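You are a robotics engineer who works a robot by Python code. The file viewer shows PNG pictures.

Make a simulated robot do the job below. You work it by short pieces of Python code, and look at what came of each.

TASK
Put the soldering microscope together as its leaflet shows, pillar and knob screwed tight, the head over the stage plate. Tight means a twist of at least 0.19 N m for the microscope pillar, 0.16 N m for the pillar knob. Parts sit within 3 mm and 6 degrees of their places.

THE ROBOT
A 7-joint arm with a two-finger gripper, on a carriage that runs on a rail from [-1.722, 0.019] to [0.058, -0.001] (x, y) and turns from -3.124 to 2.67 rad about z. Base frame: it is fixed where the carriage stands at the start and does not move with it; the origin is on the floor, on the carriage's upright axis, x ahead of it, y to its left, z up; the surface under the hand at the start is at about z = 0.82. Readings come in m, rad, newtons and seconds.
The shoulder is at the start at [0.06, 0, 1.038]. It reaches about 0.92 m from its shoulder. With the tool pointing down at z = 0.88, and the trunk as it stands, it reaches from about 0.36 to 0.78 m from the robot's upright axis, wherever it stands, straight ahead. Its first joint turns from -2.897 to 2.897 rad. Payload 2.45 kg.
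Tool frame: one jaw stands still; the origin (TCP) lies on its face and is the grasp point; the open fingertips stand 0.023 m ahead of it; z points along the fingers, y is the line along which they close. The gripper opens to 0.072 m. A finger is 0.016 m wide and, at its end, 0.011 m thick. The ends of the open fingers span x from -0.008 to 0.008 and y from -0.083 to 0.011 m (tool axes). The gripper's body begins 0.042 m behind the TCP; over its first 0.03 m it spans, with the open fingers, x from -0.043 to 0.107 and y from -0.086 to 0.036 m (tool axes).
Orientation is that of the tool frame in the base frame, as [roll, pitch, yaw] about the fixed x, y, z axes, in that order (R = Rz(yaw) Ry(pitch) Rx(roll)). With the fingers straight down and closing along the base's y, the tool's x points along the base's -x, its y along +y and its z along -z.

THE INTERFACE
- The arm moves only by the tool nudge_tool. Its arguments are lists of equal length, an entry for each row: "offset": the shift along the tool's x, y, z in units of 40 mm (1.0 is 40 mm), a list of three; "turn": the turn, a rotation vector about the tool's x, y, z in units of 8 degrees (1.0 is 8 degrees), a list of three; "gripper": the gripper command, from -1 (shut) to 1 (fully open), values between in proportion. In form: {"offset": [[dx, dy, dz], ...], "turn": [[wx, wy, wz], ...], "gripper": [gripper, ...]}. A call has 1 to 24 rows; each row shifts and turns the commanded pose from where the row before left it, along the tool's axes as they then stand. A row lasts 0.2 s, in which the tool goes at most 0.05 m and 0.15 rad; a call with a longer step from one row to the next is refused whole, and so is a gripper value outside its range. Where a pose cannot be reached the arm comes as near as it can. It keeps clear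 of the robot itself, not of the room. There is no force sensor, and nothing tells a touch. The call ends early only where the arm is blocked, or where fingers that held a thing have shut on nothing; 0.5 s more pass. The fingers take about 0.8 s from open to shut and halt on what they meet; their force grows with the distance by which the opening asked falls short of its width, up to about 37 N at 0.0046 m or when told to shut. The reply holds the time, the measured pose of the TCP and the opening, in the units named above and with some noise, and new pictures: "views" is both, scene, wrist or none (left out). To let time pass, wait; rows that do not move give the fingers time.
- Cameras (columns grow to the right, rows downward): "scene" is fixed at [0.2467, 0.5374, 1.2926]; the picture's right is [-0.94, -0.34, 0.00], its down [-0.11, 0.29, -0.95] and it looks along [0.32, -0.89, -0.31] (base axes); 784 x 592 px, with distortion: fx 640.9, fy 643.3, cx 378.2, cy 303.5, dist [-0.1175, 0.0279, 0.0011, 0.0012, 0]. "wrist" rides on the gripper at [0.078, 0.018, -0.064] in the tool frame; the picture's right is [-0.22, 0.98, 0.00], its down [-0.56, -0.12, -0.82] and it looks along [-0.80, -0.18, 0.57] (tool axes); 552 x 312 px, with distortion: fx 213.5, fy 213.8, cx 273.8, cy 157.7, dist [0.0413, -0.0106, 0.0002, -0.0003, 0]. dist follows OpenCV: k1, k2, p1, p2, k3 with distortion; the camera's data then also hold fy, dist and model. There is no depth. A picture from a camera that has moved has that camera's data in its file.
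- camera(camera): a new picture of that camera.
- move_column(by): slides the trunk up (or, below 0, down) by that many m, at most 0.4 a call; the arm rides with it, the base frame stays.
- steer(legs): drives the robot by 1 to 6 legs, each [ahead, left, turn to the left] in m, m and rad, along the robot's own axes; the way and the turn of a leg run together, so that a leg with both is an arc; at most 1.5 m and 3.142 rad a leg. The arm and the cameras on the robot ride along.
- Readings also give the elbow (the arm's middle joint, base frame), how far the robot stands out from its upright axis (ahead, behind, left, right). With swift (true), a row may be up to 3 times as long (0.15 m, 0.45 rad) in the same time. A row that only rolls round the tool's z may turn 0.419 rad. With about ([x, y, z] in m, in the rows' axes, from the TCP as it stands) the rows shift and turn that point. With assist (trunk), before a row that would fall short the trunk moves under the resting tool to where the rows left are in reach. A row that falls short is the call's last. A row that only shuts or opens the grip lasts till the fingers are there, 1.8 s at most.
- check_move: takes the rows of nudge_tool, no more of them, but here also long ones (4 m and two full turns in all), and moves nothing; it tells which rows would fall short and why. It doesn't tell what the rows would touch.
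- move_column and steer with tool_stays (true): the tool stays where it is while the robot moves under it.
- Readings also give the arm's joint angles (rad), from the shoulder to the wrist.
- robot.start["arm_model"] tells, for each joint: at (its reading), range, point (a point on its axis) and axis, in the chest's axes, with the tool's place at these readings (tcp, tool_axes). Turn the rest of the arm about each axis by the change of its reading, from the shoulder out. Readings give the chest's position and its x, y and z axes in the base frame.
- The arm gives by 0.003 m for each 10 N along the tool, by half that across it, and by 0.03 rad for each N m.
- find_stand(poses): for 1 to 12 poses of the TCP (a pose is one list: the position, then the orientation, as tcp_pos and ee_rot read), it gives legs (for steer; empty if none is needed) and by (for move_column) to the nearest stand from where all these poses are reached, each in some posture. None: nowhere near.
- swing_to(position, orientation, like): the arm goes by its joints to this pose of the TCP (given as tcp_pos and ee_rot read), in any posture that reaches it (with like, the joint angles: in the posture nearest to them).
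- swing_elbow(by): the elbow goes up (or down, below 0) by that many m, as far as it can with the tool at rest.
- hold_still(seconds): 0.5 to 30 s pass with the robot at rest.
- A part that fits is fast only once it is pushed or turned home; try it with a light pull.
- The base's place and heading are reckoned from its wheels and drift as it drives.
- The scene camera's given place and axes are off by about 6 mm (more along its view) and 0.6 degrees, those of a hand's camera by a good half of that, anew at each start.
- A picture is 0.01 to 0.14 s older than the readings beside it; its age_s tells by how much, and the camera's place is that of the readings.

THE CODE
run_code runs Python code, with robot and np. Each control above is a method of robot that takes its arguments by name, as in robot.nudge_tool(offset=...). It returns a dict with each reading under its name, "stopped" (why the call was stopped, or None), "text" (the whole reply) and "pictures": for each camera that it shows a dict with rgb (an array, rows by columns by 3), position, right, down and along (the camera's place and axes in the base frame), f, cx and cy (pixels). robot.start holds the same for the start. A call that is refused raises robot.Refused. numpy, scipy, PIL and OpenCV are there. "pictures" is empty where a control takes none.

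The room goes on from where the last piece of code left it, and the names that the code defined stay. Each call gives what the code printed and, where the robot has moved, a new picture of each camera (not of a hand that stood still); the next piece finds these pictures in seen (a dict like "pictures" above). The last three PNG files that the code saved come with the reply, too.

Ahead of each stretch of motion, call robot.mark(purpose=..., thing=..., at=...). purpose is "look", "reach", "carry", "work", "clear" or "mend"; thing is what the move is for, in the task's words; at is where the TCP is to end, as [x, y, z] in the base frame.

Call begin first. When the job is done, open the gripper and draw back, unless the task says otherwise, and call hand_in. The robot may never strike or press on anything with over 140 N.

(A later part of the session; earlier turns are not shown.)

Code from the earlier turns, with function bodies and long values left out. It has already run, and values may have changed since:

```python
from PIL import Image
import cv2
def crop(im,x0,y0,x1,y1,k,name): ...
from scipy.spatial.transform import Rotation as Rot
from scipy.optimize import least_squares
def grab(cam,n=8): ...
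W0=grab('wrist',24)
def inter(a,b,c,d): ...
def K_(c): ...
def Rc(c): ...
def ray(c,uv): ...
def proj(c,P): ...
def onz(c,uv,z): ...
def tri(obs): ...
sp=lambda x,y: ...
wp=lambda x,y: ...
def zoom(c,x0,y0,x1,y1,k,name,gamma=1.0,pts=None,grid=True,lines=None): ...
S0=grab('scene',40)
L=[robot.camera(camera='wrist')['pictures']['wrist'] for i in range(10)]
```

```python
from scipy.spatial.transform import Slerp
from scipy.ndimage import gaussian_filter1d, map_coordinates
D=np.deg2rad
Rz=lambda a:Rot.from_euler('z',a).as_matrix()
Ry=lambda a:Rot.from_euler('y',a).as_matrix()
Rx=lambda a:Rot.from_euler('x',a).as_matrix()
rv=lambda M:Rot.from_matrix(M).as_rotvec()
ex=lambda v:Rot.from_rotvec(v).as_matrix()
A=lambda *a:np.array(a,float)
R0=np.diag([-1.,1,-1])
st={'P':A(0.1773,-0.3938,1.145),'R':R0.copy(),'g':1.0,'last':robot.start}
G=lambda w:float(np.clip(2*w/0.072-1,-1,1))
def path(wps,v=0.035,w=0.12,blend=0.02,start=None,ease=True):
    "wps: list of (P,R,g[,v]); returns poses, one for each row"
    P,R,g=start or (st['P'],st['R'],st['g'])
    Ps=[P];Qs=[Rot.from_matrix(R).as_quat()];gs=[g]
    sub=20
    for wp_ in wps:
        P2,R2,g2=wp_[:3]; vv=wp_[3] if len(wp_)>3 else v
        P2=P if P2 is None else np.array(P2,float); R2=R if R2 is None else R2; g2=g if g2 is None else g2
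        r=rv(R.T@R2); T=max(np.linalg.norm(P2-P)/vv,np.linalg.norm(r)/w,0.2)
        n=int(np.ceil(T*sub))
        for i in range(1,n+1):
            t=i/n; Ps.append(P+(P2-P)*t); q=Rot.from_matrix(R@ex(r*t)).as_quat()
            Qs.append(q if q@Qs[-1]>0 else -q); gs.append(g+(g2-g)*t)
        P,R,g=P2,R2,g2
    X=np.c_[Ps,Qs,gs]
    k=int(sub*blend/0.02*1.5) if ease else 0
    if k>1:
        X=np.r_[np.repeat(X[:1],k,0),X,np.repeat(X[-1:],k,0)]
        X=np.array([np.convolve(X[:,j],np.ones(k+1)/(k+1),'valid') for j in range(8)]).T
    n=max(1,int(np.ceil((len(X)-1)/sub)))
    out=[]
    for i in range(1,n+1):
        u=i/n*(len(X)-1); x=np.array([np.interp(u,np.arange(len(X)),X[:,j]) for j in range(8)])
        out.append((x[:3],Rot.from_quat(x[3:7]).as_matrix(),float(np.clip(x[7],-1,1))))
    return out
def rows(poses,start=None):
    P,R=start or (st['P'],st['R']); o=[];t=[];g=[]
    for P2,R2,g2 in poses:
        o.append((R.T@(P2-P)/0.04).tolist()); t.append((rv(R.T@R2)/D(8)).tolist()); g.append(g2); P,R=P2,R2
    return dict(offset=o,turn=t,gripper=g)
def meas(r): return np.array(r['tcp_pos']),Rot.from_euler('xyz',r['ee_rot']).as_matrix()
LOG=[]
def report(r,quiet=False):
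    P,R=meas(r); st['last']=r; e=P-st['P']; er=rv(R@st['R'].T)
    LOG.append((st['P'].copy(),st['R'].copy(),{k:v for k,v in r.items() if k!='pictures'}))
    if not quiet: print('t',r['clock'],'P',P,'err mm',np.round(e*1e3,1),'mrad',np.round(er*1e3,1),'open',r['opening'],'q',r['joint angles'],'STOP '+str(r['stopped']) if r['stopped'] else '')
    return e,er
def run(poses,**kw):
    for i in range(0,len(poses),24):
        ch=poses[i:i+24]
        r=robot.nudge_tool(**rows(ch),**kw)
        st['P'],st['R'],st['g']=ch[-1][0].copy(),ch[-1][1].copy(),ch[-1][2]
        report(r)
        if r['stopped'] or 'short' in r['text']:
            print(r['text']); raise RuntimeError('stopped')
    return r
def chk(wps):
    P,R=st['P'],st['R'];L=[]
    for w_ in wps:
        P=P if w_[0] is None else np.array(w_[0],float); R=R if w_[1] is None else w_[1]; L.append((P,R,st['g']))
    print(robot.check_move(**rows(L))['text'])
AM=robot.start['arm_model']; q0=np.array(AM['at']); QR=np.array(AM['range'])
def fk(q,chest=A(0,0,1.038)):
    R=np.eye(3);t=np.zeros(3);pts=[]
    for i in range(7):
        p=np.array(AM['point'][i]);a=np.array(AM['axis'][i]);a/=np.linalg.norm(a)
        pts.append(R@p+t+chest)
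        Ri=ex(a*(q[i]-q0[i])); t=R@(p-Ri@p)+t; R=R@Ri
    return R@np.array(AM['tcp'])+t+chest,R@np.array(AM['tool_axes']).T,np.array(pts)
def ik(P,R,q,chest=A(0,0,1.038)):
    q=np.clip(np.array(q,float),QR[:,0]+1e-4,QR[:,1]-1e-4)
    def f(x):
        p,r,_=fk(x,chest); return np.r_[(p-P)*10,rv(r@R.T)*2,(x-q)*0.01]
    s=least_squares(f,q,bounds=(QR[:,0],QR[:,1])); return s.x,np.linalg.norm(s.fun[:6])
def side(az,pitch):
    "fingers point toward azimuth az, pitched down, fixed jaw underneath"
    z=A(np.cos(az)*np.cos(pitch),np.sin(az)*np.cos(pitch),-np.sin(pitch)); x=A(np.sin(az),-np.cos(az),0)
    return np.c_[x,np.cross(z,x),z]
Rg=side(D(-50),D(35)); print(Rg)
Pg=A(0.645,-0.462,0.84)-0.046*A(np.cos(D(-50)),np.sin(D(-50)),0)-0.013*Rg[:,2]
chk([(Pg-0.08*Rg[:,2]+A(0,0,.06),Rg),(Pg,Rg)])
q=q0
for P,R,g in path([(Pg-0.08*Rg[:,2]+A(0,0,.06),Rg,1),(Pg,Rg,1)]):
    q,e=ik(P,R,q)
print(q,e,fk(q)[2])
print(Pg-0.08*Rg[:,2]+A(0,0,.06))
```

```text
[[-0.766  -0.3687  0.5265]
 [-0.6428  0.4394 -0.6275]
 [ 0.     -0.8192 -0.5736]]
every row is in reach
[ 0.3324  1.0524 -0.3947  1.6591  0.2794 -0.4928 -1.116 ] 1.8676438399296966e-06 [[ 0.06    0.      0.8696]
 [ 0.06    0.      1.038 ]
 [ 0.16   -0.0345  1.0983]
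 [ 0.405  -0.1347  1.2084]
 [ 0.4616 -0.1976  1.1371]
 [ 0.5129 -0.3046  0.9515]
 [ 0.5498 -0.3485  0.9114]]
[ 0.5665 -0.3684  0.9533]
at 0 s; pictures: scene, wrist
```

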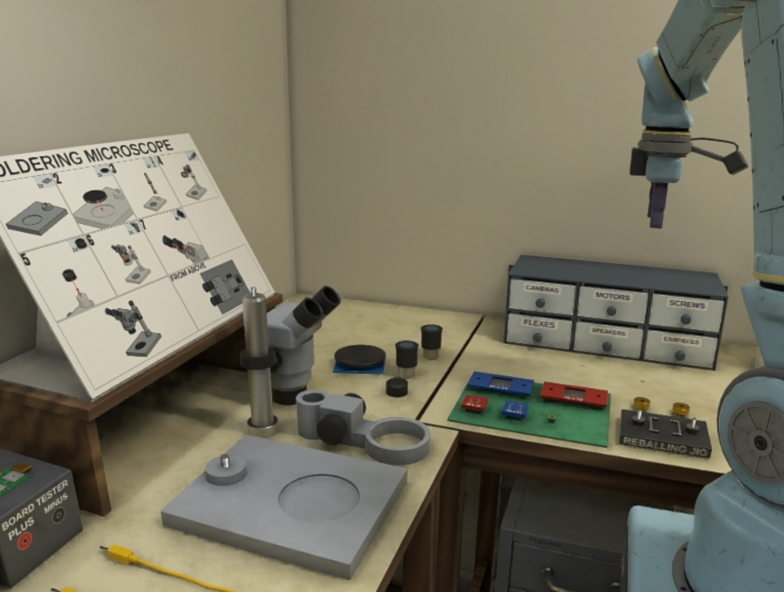

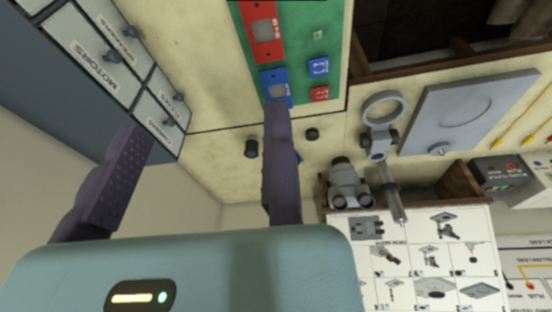

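```python
def slerp(Ra,Rb,t): return Ra@ex(rv(Ra.T@Rb)*t)
VIEWS={}
def snap(name,n=10):
    s_=grab('scene',n); w_=grab('wrist',n); P,R=meas(st['last'])
    for c,kd in ((s_,'s'),(w_,'w')):
        c.update(kind=kd,Pm=P,Rm=R,Pc=st['P'].copy(),Rcmd=st['R'].copy(),open=st['last']['opening'],name=kd+name)
        c['raw']={k:np.array(c[k]) for k in ('position','right','down','along')}
        VIEWS[kd+name]=c
    return s_,w_
S0,W0=snap('0',24)
P1=A(0.41,-0.37,1.04); R1=slerp(R0,Rg,0.45)
robot.mark(purpose='reach',thing='stage plate',at=Pg.tolist())
r=run(path([(P1,R1,G(0.05))]))
print(r['text'])
S1,W1=snap('1')
zoom(W1,0,0,552,312,2.5,'c.png',0.7);
```

```text
t 2.4 P [ 0.4099 -0.3697  1.0391] err mm [-0.1  0.3 -0.9] mrad [-0.2  1.4  1.9] open 0.0508 q [0.471, 0.377, -0.372, 1.993, -0.075, 0.429, -1.223] 
clock: 2.4
tcp_pos: [0.4099, -0.3697, 1.0391]
ee_rot: [-2.711, 0.084, -2.827]
opening: 0.0508
joint angles: [0.471, 0.377, -0.372, 1.993, -0.075, 0.429, -1.223]
elbow: [0.2169, -0.0939, 1.4043]
joints allow a turn about the tool's z of: [6.283, -2.618]
trunk travel left (down, up): [-0.521, 0.069]
robot x, y, heading: [-0.0025, -0.0012, 0.003]
stands out: [0.445, 1.933, 0.218, 0.435]
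chest position: [-0.0006, 0.0008, 1.0381]
chest axes: [[1.0, 0.0, 0.0001], [0.0, 1.0, 0.0], [-0.0001, 0.0, 1.0]]
at 2 s; pictures: scene, wrist, c.png
```

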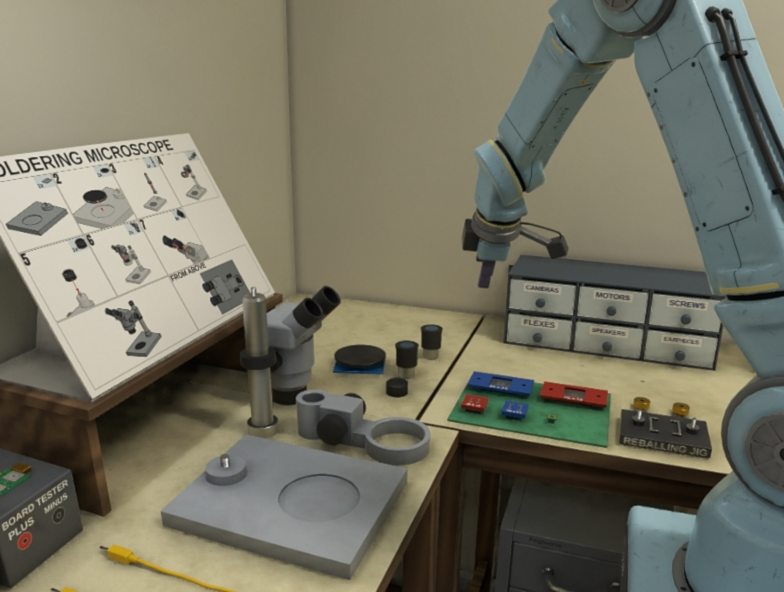

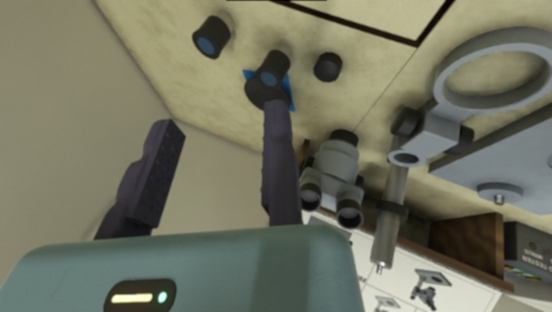

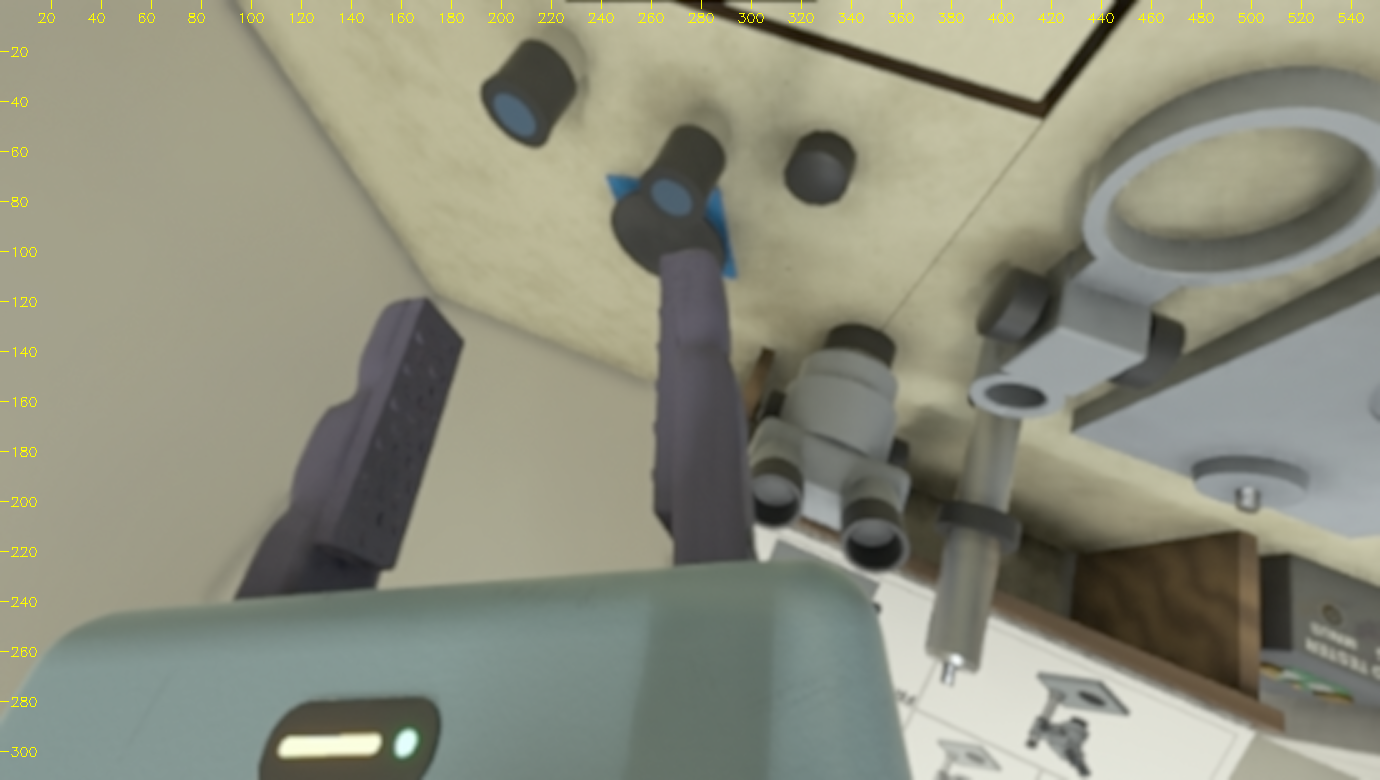

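```python
# camera in tool frame (nominal)
for W in (W0,W1):
    print(W['Rm'].T@(W['position']-W['Pm']), (W['Rm'].T@Rc(W)).T.ravel())
Rg=side(D(-48),D(35))
r=run(path([(A(0.555,-0.372,0.925),Rg,G(0.035))]))
S2,W2=snap('2')
zoom(W2,0,0,552,312,2.5,'c.png',0.7);
zoom(S2,320,180,540,420,5,'a.png',0.7);
```

```text
[ 0.0779  0.0158 -0.0637] [-0.2147  0.9767  0.0003 -0.5623 -0.1233 -0.8177 -0.7986 -0.1757  0.5757]
[ 0.0789  0.0153 -0.0633] [-0.2184  0.9758  0.0017 -0.5608 -0.1241 -0.8186 -0.7986 -0.1798  0.5744]
t 4.4 P [ 0.5545 -0.3715  0.9236] err mm [-0.5  0.5 -1.4] mrad [ 0.8 -3.3  3.6] open 0.0355 q [0.25, 0.808, -0.457, 1.965, 0.178, -0.571, -1.038]
at 4 s; pictures: scene, wrist, c.png, a.png
```

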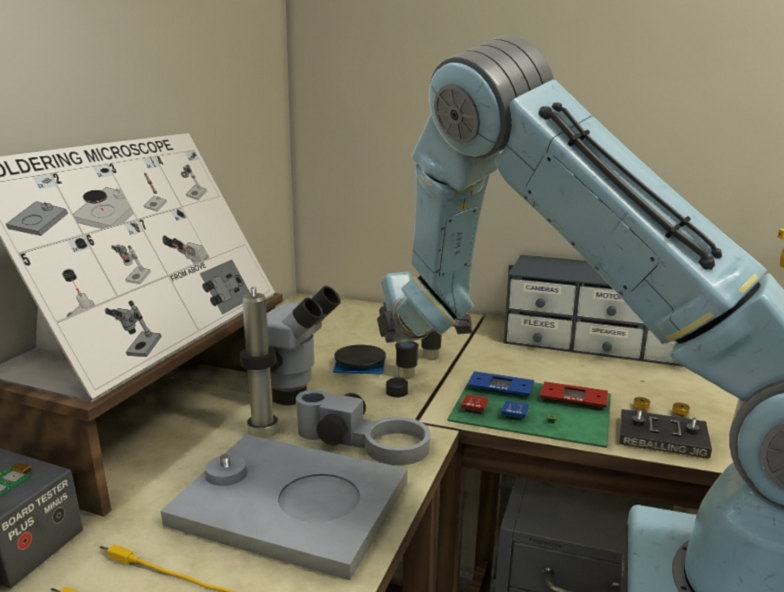

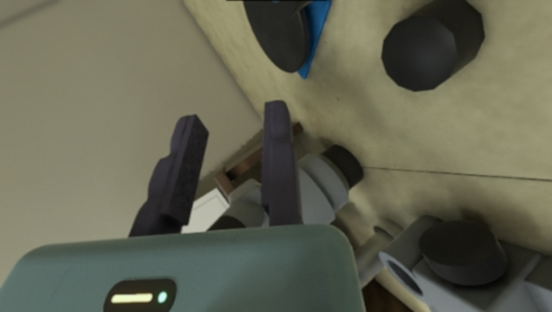

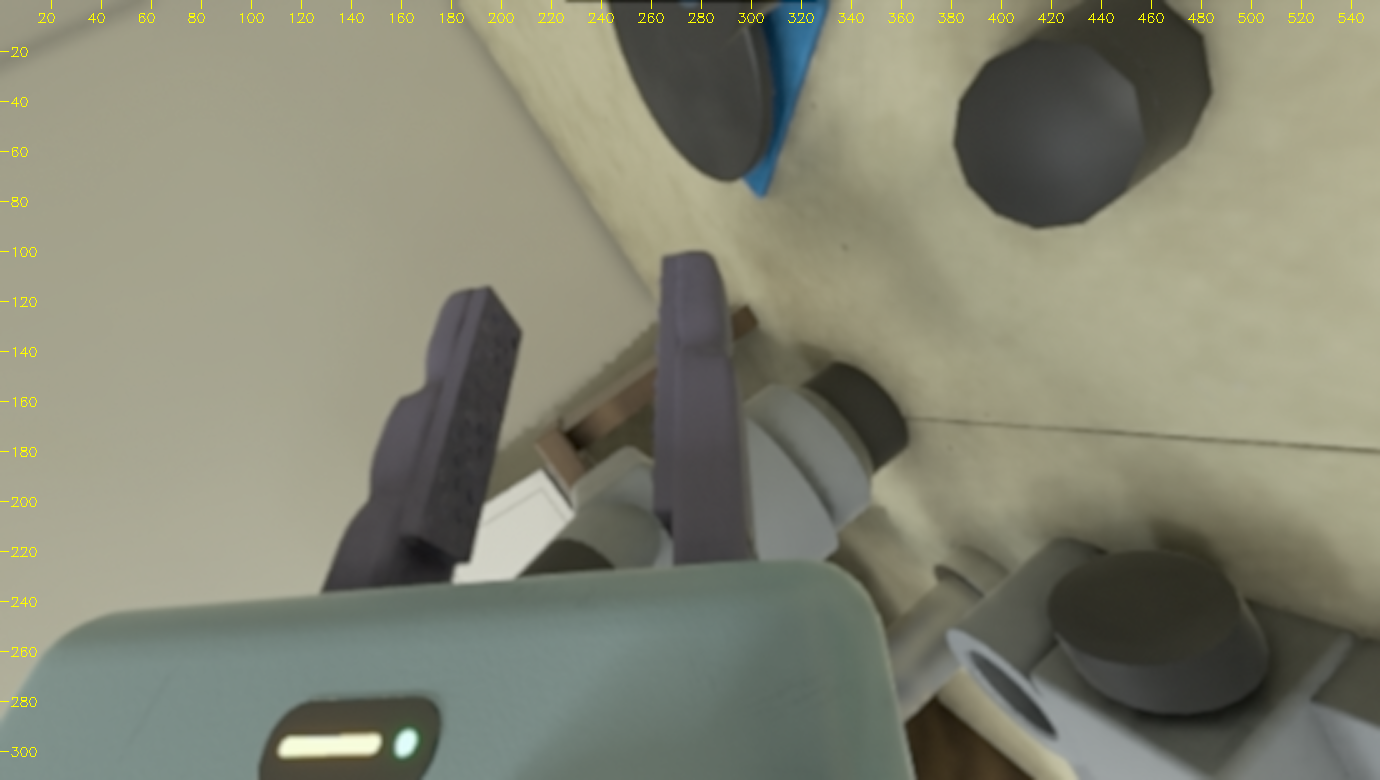

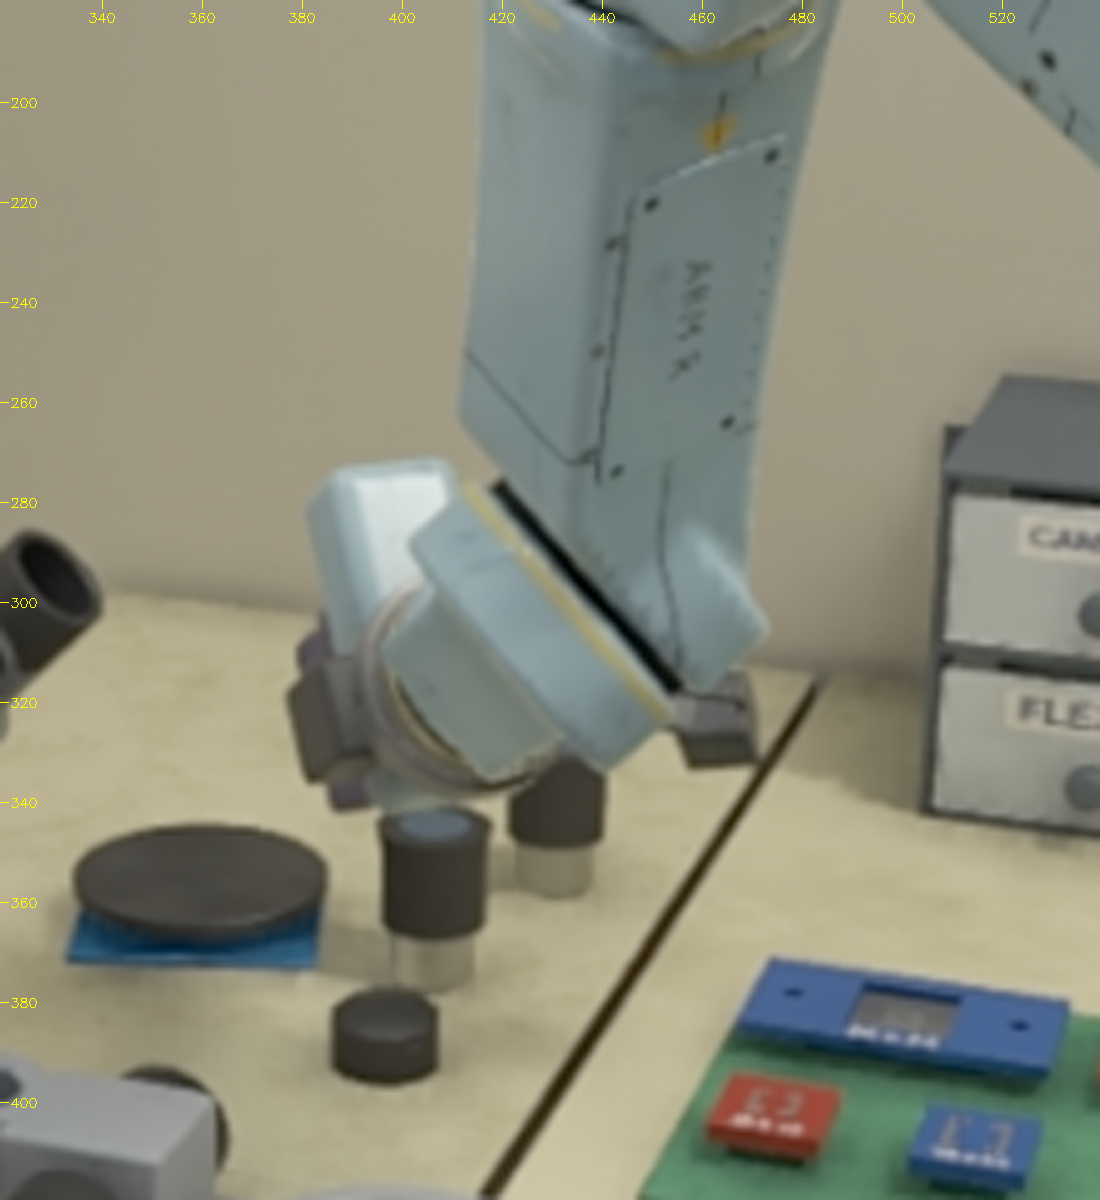

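```python
for W in (W0,W1,W2):
    print(W['Rcmd'].T@(W['position']-W['Pc']), (W['Rcmd'].T@Rc(W)).T.ravel(), W['Rm'].T@(W['position']-W['Pm']))
src='''
import numpy as np, cv2
def cyl(n,o,R,r,h0,h1,ri=0,use='tbs',neg=False): return dict(k='c',n=n,o=o,R=R,r=r,h0=h0,h1=h1,ri=ri,use=use,neg=neg)
def box(n,o,R,lo,hi,use='all'): return dict(k='b',n=n,o=o,R=R,lo=np.array(lo,float),hi=np.array(hi,float),use=use,neg=False)
def sdf1(p,X):
    q=(X-p['o'])@p['R']
    if p['k']=='b':
        return np.max(np.maximum(p['lo']-q,q-p['hi']),axis=-1)
    rr=np.hypot(q[...,0],q[...,1]); d=np.maximum(rr-p['r'],np.maximum(p['h0']-q[...,2],q[...,2]-p['h1']))
    if p['ri']>0: d=np.maximum(d,p['ri']-rr)
    return d
def sdf(PR,X):
    d=np.full(X.shape[:-1],9.)
    for p in PR:
        if p['neg']: d=np.maximum(d,-sdf1(p,X))
        else: d=np.minimum(d,sdf1(p,X))
    return d
BE=[(a,i,j) for a in range(3) for i in (0,1) for j in (0,1)]
def curves(p):
    if p['k']=='b':
        return [] if not p['use'] else [e for e in BE if p['use']=='all' or e in p['use']]
    L=[]
    for u in p['use']: L+= ['s+','s-'] if u=='s' else [u]
    return L
def cpts(p,c,t,C):
    if p['k']=='b':
        a,i,j=c; b1,b2=[x for x in range(3) if x!=a]; q=np.zeros((len(t),3))
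        q[:,a]=p['lo'][a]+(p['hi'][a]-p['lo'][a])*t; q[:,b1]=(p['lo'],p['hi'])[i][b1]; q[:,b2]=(p['lo'],p['hi'])[j][b2]
    elif c[0]=='s':
        cl=(C-p['o'])@p['R']; d=np.hypot(cl[0],cl[1]); a=np.arctan2(cl[1],cl[0])+(1 if c[1]=='+' else -1)*np.arccos(min(1,p['r']/d))
        q=np.c_[np.full(len(t),p['r']*np.cos(a)),np.full(len(t),p['r']*np.sin(a)),p['h0']+(p['h1']-p['h0'])*t]
    else:
        r=p['r'] if c in 'tb' else p['ri']; h=p['h1'] if c in 'ti' else p['h0']
        q=np.c_[r*np.cos(2*np.pi*t),r*np.sin(2*np.pi*t),np.full(len(t),h)]
    return q@p['R'].T+p['o']
'''
exec(src)
I3=np.eye(3)
M=dict(zt=0.823,
 bx=0.567,by=-0.040,byaw=0.,bl=0.1177,bw=0.0935,bh=0.02,sx=0.089,bossr=0.024,bossh=0.012,studr=0.005,studh=0.013,rx=-0.04,rr=0.048,rd=0.004,
 px=0.688,py=-0.184,pfr=0.021,pfh=0.016,pr=0.015,ph=0.205,pcr=0.023,pc0=0.112,pc1=0.128,psr=0.003,psh=0.012,
 ax=0.616,ay=-0.21,ayaw=-0.02,asr=0.023,asi=0.0155,ah=0.055,ab0=-0.058,abw=0.022,abh=0.055,anw=0.02,anh=0.02,arx=-0.13,aro=0.042,ari=0.035,arh=0.022,akx=-0.038,akz=0.032,akr=0.018,akw=0.038,
 hx=0.703,hy=-0.294,hyaw=0.,h0r=0.028,h0=0.028,h1r=0.034,h1=0.05,h2r=0.038,h2=0.10,hb0=-0.035,hb1=0.035,hbw=0.052,h3=0.135,tx=-0.066,ty=0.033,tz=0.17,ta=D(45),tr=0.018,ti=0.015,tl=0.024,hkz=0.075,hkr=0.016,hkw=0.052,hkx=0.0,
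 kx=0.5416,ky=-0.3728,kr=0.0175,kh=0.018,
 e1x=0.548,e1y=-0.444,e2x=0.529,e2y=-0.532,ebr=0.0145,ebh=0.022,er=0.018,eh=0.06,etr=0.02,elr=0.0125,
 dx=0.645,dy=-0.462,dz=0.021,dr=0.046,dt=0.006,fx=0.648,fy=-0.47,fyaw=0.27,fa=0.044,fb=0.044,fh=0.002)
for k in ('s','w'):
    for i in range(6): M['%s%d'%(k,i)]=0.
def base_pr(m,o,R):
    s=o+R@A(m['sx'],0,m['bh'])
    return [box('base',o,R,(-m['bl'],-m['bw'],0),(m['bl'],m['bw'],m['bh'])),
      cyl('recess',o+R@A(m['rx'],0,m['bh']),R,m['rr'],-m['rd'],0.00005,use='t',neg=True),
      cyl('boss',s,R,m['bossr'],0,m['bossh']),cyl('stud',s,R,m['studr'],m['bossh'],m['bossh']+m['studh'],use='')]
def pillar_pr(m,o,R):
    return [cyl('pfoot',o,R,m['pfr'],0,m['pfh']),cyl('pshaft',o,R,m['pr'],m['pfh'],m['ph']-0.002,use='s'),cyl('ptop',o,R,m['pr']-0.002,m['ph']-0.002,m['ph'],use=''),
      cyl('pcollar',o,R,m['pcr'],m['pc0'],m['pc1']),cyl('pstud',o,R,m['psr'],m['ph'],m['ph']+m['psh'],use='')]
def arm_pr(m,o,R):
    Rk=R@Rx(-np.pi/2); ok=o+R@A(m['akx'],0,m['akz'])
    return [cyl('asleeve',o,R,m['asr'],0,m['ah'],m['asi'],use='tbsi'),box('ablock',o,R,(m['ab0'],-m['abw'],0),(-0.016,m['abw'],m['abh']),use=[e for e in BE if not(e[0]>0 and e[1]==1)]),
      box('aneck',o,R,(m['arx']+m['ari']+0.001,-m['anw'],0),(m['ab0'],m['anw'],m['anh']),use=BE[:4]),cyl('aring',o+R@A(m['arx'],0,0),R,m['aro'],0,m['arh'],m['ari'],use='tbsij'),
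      cyl('aknob1',ok,Rk,m['akr'],m['abw'],m['akw']),cyl('aknob2',ok,Rk,m['akr'],-m['akw'],-m['abw'])]
def head_pr(m,o,R):
    Rt=R@Ry(-m['ta']);Rk=R@Rx(-np.pi/2)
    L=[cyl('hd0',o,R,m['h0r'],0,m['h0'],use='bs'),cyl('hd1',o,R,m['h1r'],m['h0'],m['h1'],use='bs'),cyl('hd2',o,R,m['h2r'],m['h1'],m['h2'],use='bs'),
       box('hbox',o,R,(m['hb0'],-m['hbw'],m['h2']),(m['hb1'],m['hbw'],m['h3']),use=''),cyl('hknob',o+R@A(m['hkx'],0,m['hkz']),Rk,m['hkr'],-m['hkw'],m['hkw'])]
    for s in (1,-1):
        ot=o+R@A(m['tx'],s*m['ty'],m['tz'])
        L+=[cyl('htube%d'%s,ot,Rt,m['tr'],-m['tl'],0,m['ti'],use='tbsi'),cyl('hneck%d'%s,ot,Rt,m['tr'],-0.06,-m['tl'],use='')]
    return L
def knob_pr(m,o,R): return [cyl('knob',o,R,m['kr'],0,m['kh'])]
def eye_pr(n):
    return lambda m,o,R:[cyl(n+'barrel',o,R,m['ebr'],0,m['ebh'],use='bs'),cyl(n+'body',o,R,m['er'],m['ebh'],m['eh']-0.008,use='bs'),cyl(n+'fl',o,R,m['er']+0.0005,m['eh']-0.008,m['eh'],use=''),cyl(n+'top',o,R,m['etr'],m['eh']-0.001,m['eh'],use='t'),cyl(n+'lens',o,R,m['elr'],m['eh']-0.001,m['eh']+0.0001,use='t')]
def plate_pr(m,o,R): return [cyl('plate',o,R,m['dr'],-m['dt'],0)]
def foot_pr(m,o,R): return [box('foot',o,R,(-m['fa'],-m['fb'],0),(m['fa'],m['fb'],m['fh']))]
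GEN=dict(base=base_pr,pillar=pillar_pr,arm=arm_pr,head=head_pr,knob=knob_pr,e1=eye_pr('e1'),e2=eye_pr('e2'),plate=plate_pr,foot=foot_pr)
POSE=dict(base=lambda m,T:(A(m['bx'],m['by'],m['zt']),Rz(m['byaw'])),pillar=lambda m,T:(A(m['px'],m['py'],m['zt']),I3),arm=lambda m,T:(A(m['ax'],m['ay'],m['zt']),Rz(m['ayaw'])),
 head=lambda m,T:(A(m['hx'],m['hy'],m['zt']),Rz(m['hyaw'])),knob=lambda m,T:(A(m['kx'],m['ky'],m['zt']),I3),e1=lambda m,T:(A(m['e1x'],m['e1y'],m['zt']),I3),e2=lambda m,T:(A(m['e2x'],m['e2y'],m['zt']),I3),
 plate=lambda m,T:(A(m['dx'],m['dy'],m['zt']+m['dz']),I3),foot=lambda m,T:(A(m['fx'],m['fy'],m['zt']),Rz(m['fyaw'])))
for v in VIEWS.values(): v['pose']=dict(POSE)
CP=np.mean([W['Rm'].T@(W['raw']['position']-W['Pm']) for W in (W0,W1,W2)],0)
CR=Rot.from_matrix([W['Rm'].T@Rc(W['raw']) for W in (W0,W1,W2)]).mean().as_matrix()
def toolpose(m,v):
    n=v['name'][1:]; w=VIEWS['w'+n]
    if 'T0' not in w:
        R=Rc(w['raw'])@CR.T; w['T0']=(w['raw']['position']-R@CP,R)
    P,R=w['T0']; d=A(*[m.get('v%s_%d'%(n,i),0.) for i in range(6)])
    return P+d[:3],ex(d[3:])@R
def cam(m,v):
    c={k:v[k] for k in ('f','fy','cx','cy','dist','f32','rgb')}
    d=A(*[m[v['kind']+str(i)] for i in range(6)])
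    if v['kind']=='s': p=v['raw']['position']+d[:3]; R=ex(d[3:])@Rc(v['raw'])
    else:
        P,Rt=toolpose(m,v); p=P+Rt@(CP+d[:3]); R=Rt@ex(d[3:])@CR
    c.update(position=p,right=R[:,0],down=R[:,1],along=R[:,2]); return c
def prims(m,v,only=None):
    T=toolpose(m,v); L=[]
    for k,f in v['pose'].items():
        if f is None or (only and k not in only): continue
        for p in GEN[k](m,*f(m,T)): p['part']=k; L.append(p)
    return L
def hand_pr(P,R,op,mg=0.0):
    e=A(mg,mg,mg); b=lambda n,lo,hi:box(n,P,R,A(*lo)-e,A(*hi)+e,use='')
    return [b('f1',(-.008,0,-.002),(.008,.011,.023)),b('f1b',(-.0105,0,-.042),(.0105,.014,0)),b('f2',(-.008,-op-.011,-.002),(.008,-op,.023)),b('f2b',(-.0105,-op-.014,-.042),(.0105,-op,0)),
      b('body',(-.025,-.086,-.08),(.025,.028,-.042)),b('motor',(-.043,-.036,-.09),(-.02,.036,-.05)),cyl('flange',P,R,.038+mg,-.2,-.075,use='')]
def samples(m,v,only=None,step=2.0):
    c=cam(m,v); PR=prims(m,v); C=c['position']; H,Wd=c['rgb'].shape[:2]
    HP=hand_pr(*toolpose(m,v),v['open'],v.get('mg',0.002)); out=[]
    for p in PR:
        if only and p['part'] not in only: continue
        for cv in curves(p):
            t=np.linspace(0,1,120); X=cpts(p,cv,t,C)
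            dd=(X-C); ok=(dd@c['along'])>0.5*np.linalg.norm(dd,axis=1)
            if ok.sum()<3: continue
            u=proj(c,X); seg=np.linalg.norm(np.diff(u,axis=0),axis=1)*(ok[1:]&ok[:-1]); s=np.r_[0,np.cumsum(seg+1e-9)]
            if s[-1]<4: continue
            t=np.interp(np.arange(2,s[-1]-1.5,step),s,t); X=cpts(p,cv,t,C); u=proj(c,X)
            tg=proj(c,cpts(p,cv,t+1e-4,C))-u; n=np.c_[-tg[:,1],tg[:,0]]/np.linalg.norm(tg,axis=1)[:,None]
            ok=(u[:,0]>4)&(u[:,0]<Wd-5)&(u[:,1]>5)&(u[:,1]<H-5)
            for (x0,y0,x1,y1) in v.get('mask',[]): ok&=~((u[:,0]>x0)&(u[:,0]<x1)&(u[:,1]>y0)&(u[:,1]<y1))
            if ok.any(): out.append([p['n'],cv,t[ok],X[ok],u[ok],n[ok]])
    if not out: return []
    X=np.concatenate([o[3] for o in out]); d=C-X; Ld=np.linalg.norm(d,axis=1); d/=Ld[:,None]
    s=np.full(len(X),0.0006); vis=np.ones(len(X),bool); act=vis.copy()
    for it in range(200):
        idx=np.where(act)[0]
        if not len(idx): break
        Y=X[idx]+d[idx]*s[idx,None]; f=np.minimum(sdf(PR,Y),sdf(HP,Y))
        vis[idx[f<-0.0001]]=False; s[idx]+=np.maximum(f,0.0007); act=vis&(s<Ld-0.01)
    i=0;res=[]
    for o in out:
        k=vis[i:i+len(o[2])]; i+=len(o[2])
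        if k.any(): res.append([o[0],o[1]]+[a[k] for a in o[2:]])
    return res
def overlay(m,v,boxx,k,name,gamma=0.7,only=None):
    return zoom(v,*boxx,k,name,gamma,lines=[o[4] for o in samples(m,v,only,step=max(0.5,7/k))])
overlay(M,S0,(150,270,470,590),4,'a.png');overlay(M,W1,(180,0,552,312),4,'b.png');overlay(M,W2,(180,0,552,312),4,'c.png');
```

```text
[ 0.0786  0.0168 -0.0631] [-0.2162  0.9763 -0.0007 -0.5605 -0.1247 -0.8187 -0.7994 -0.1766  0.5742] [ 0.0779  0.0158 -0.0637]
[ 0.079   0.0158 -0.0626] [-0.2162  0.9763  0.0013 -0.5615 -0.1232 -0.8183 -0.7988 -0.1777  0.5748] [ 0.0789  0.0153 -0.0633]
[ 0.0804  0.0182 -0.0628] [-0.2173  0.9761 -0.0013 -0.5586 -0.1254 -0.8199 -0.8005 -0.1774  0.5725] [ 0.08    0.0165 -0.0634]
at 4 s; pictures: a.png, b.png, c.png
```

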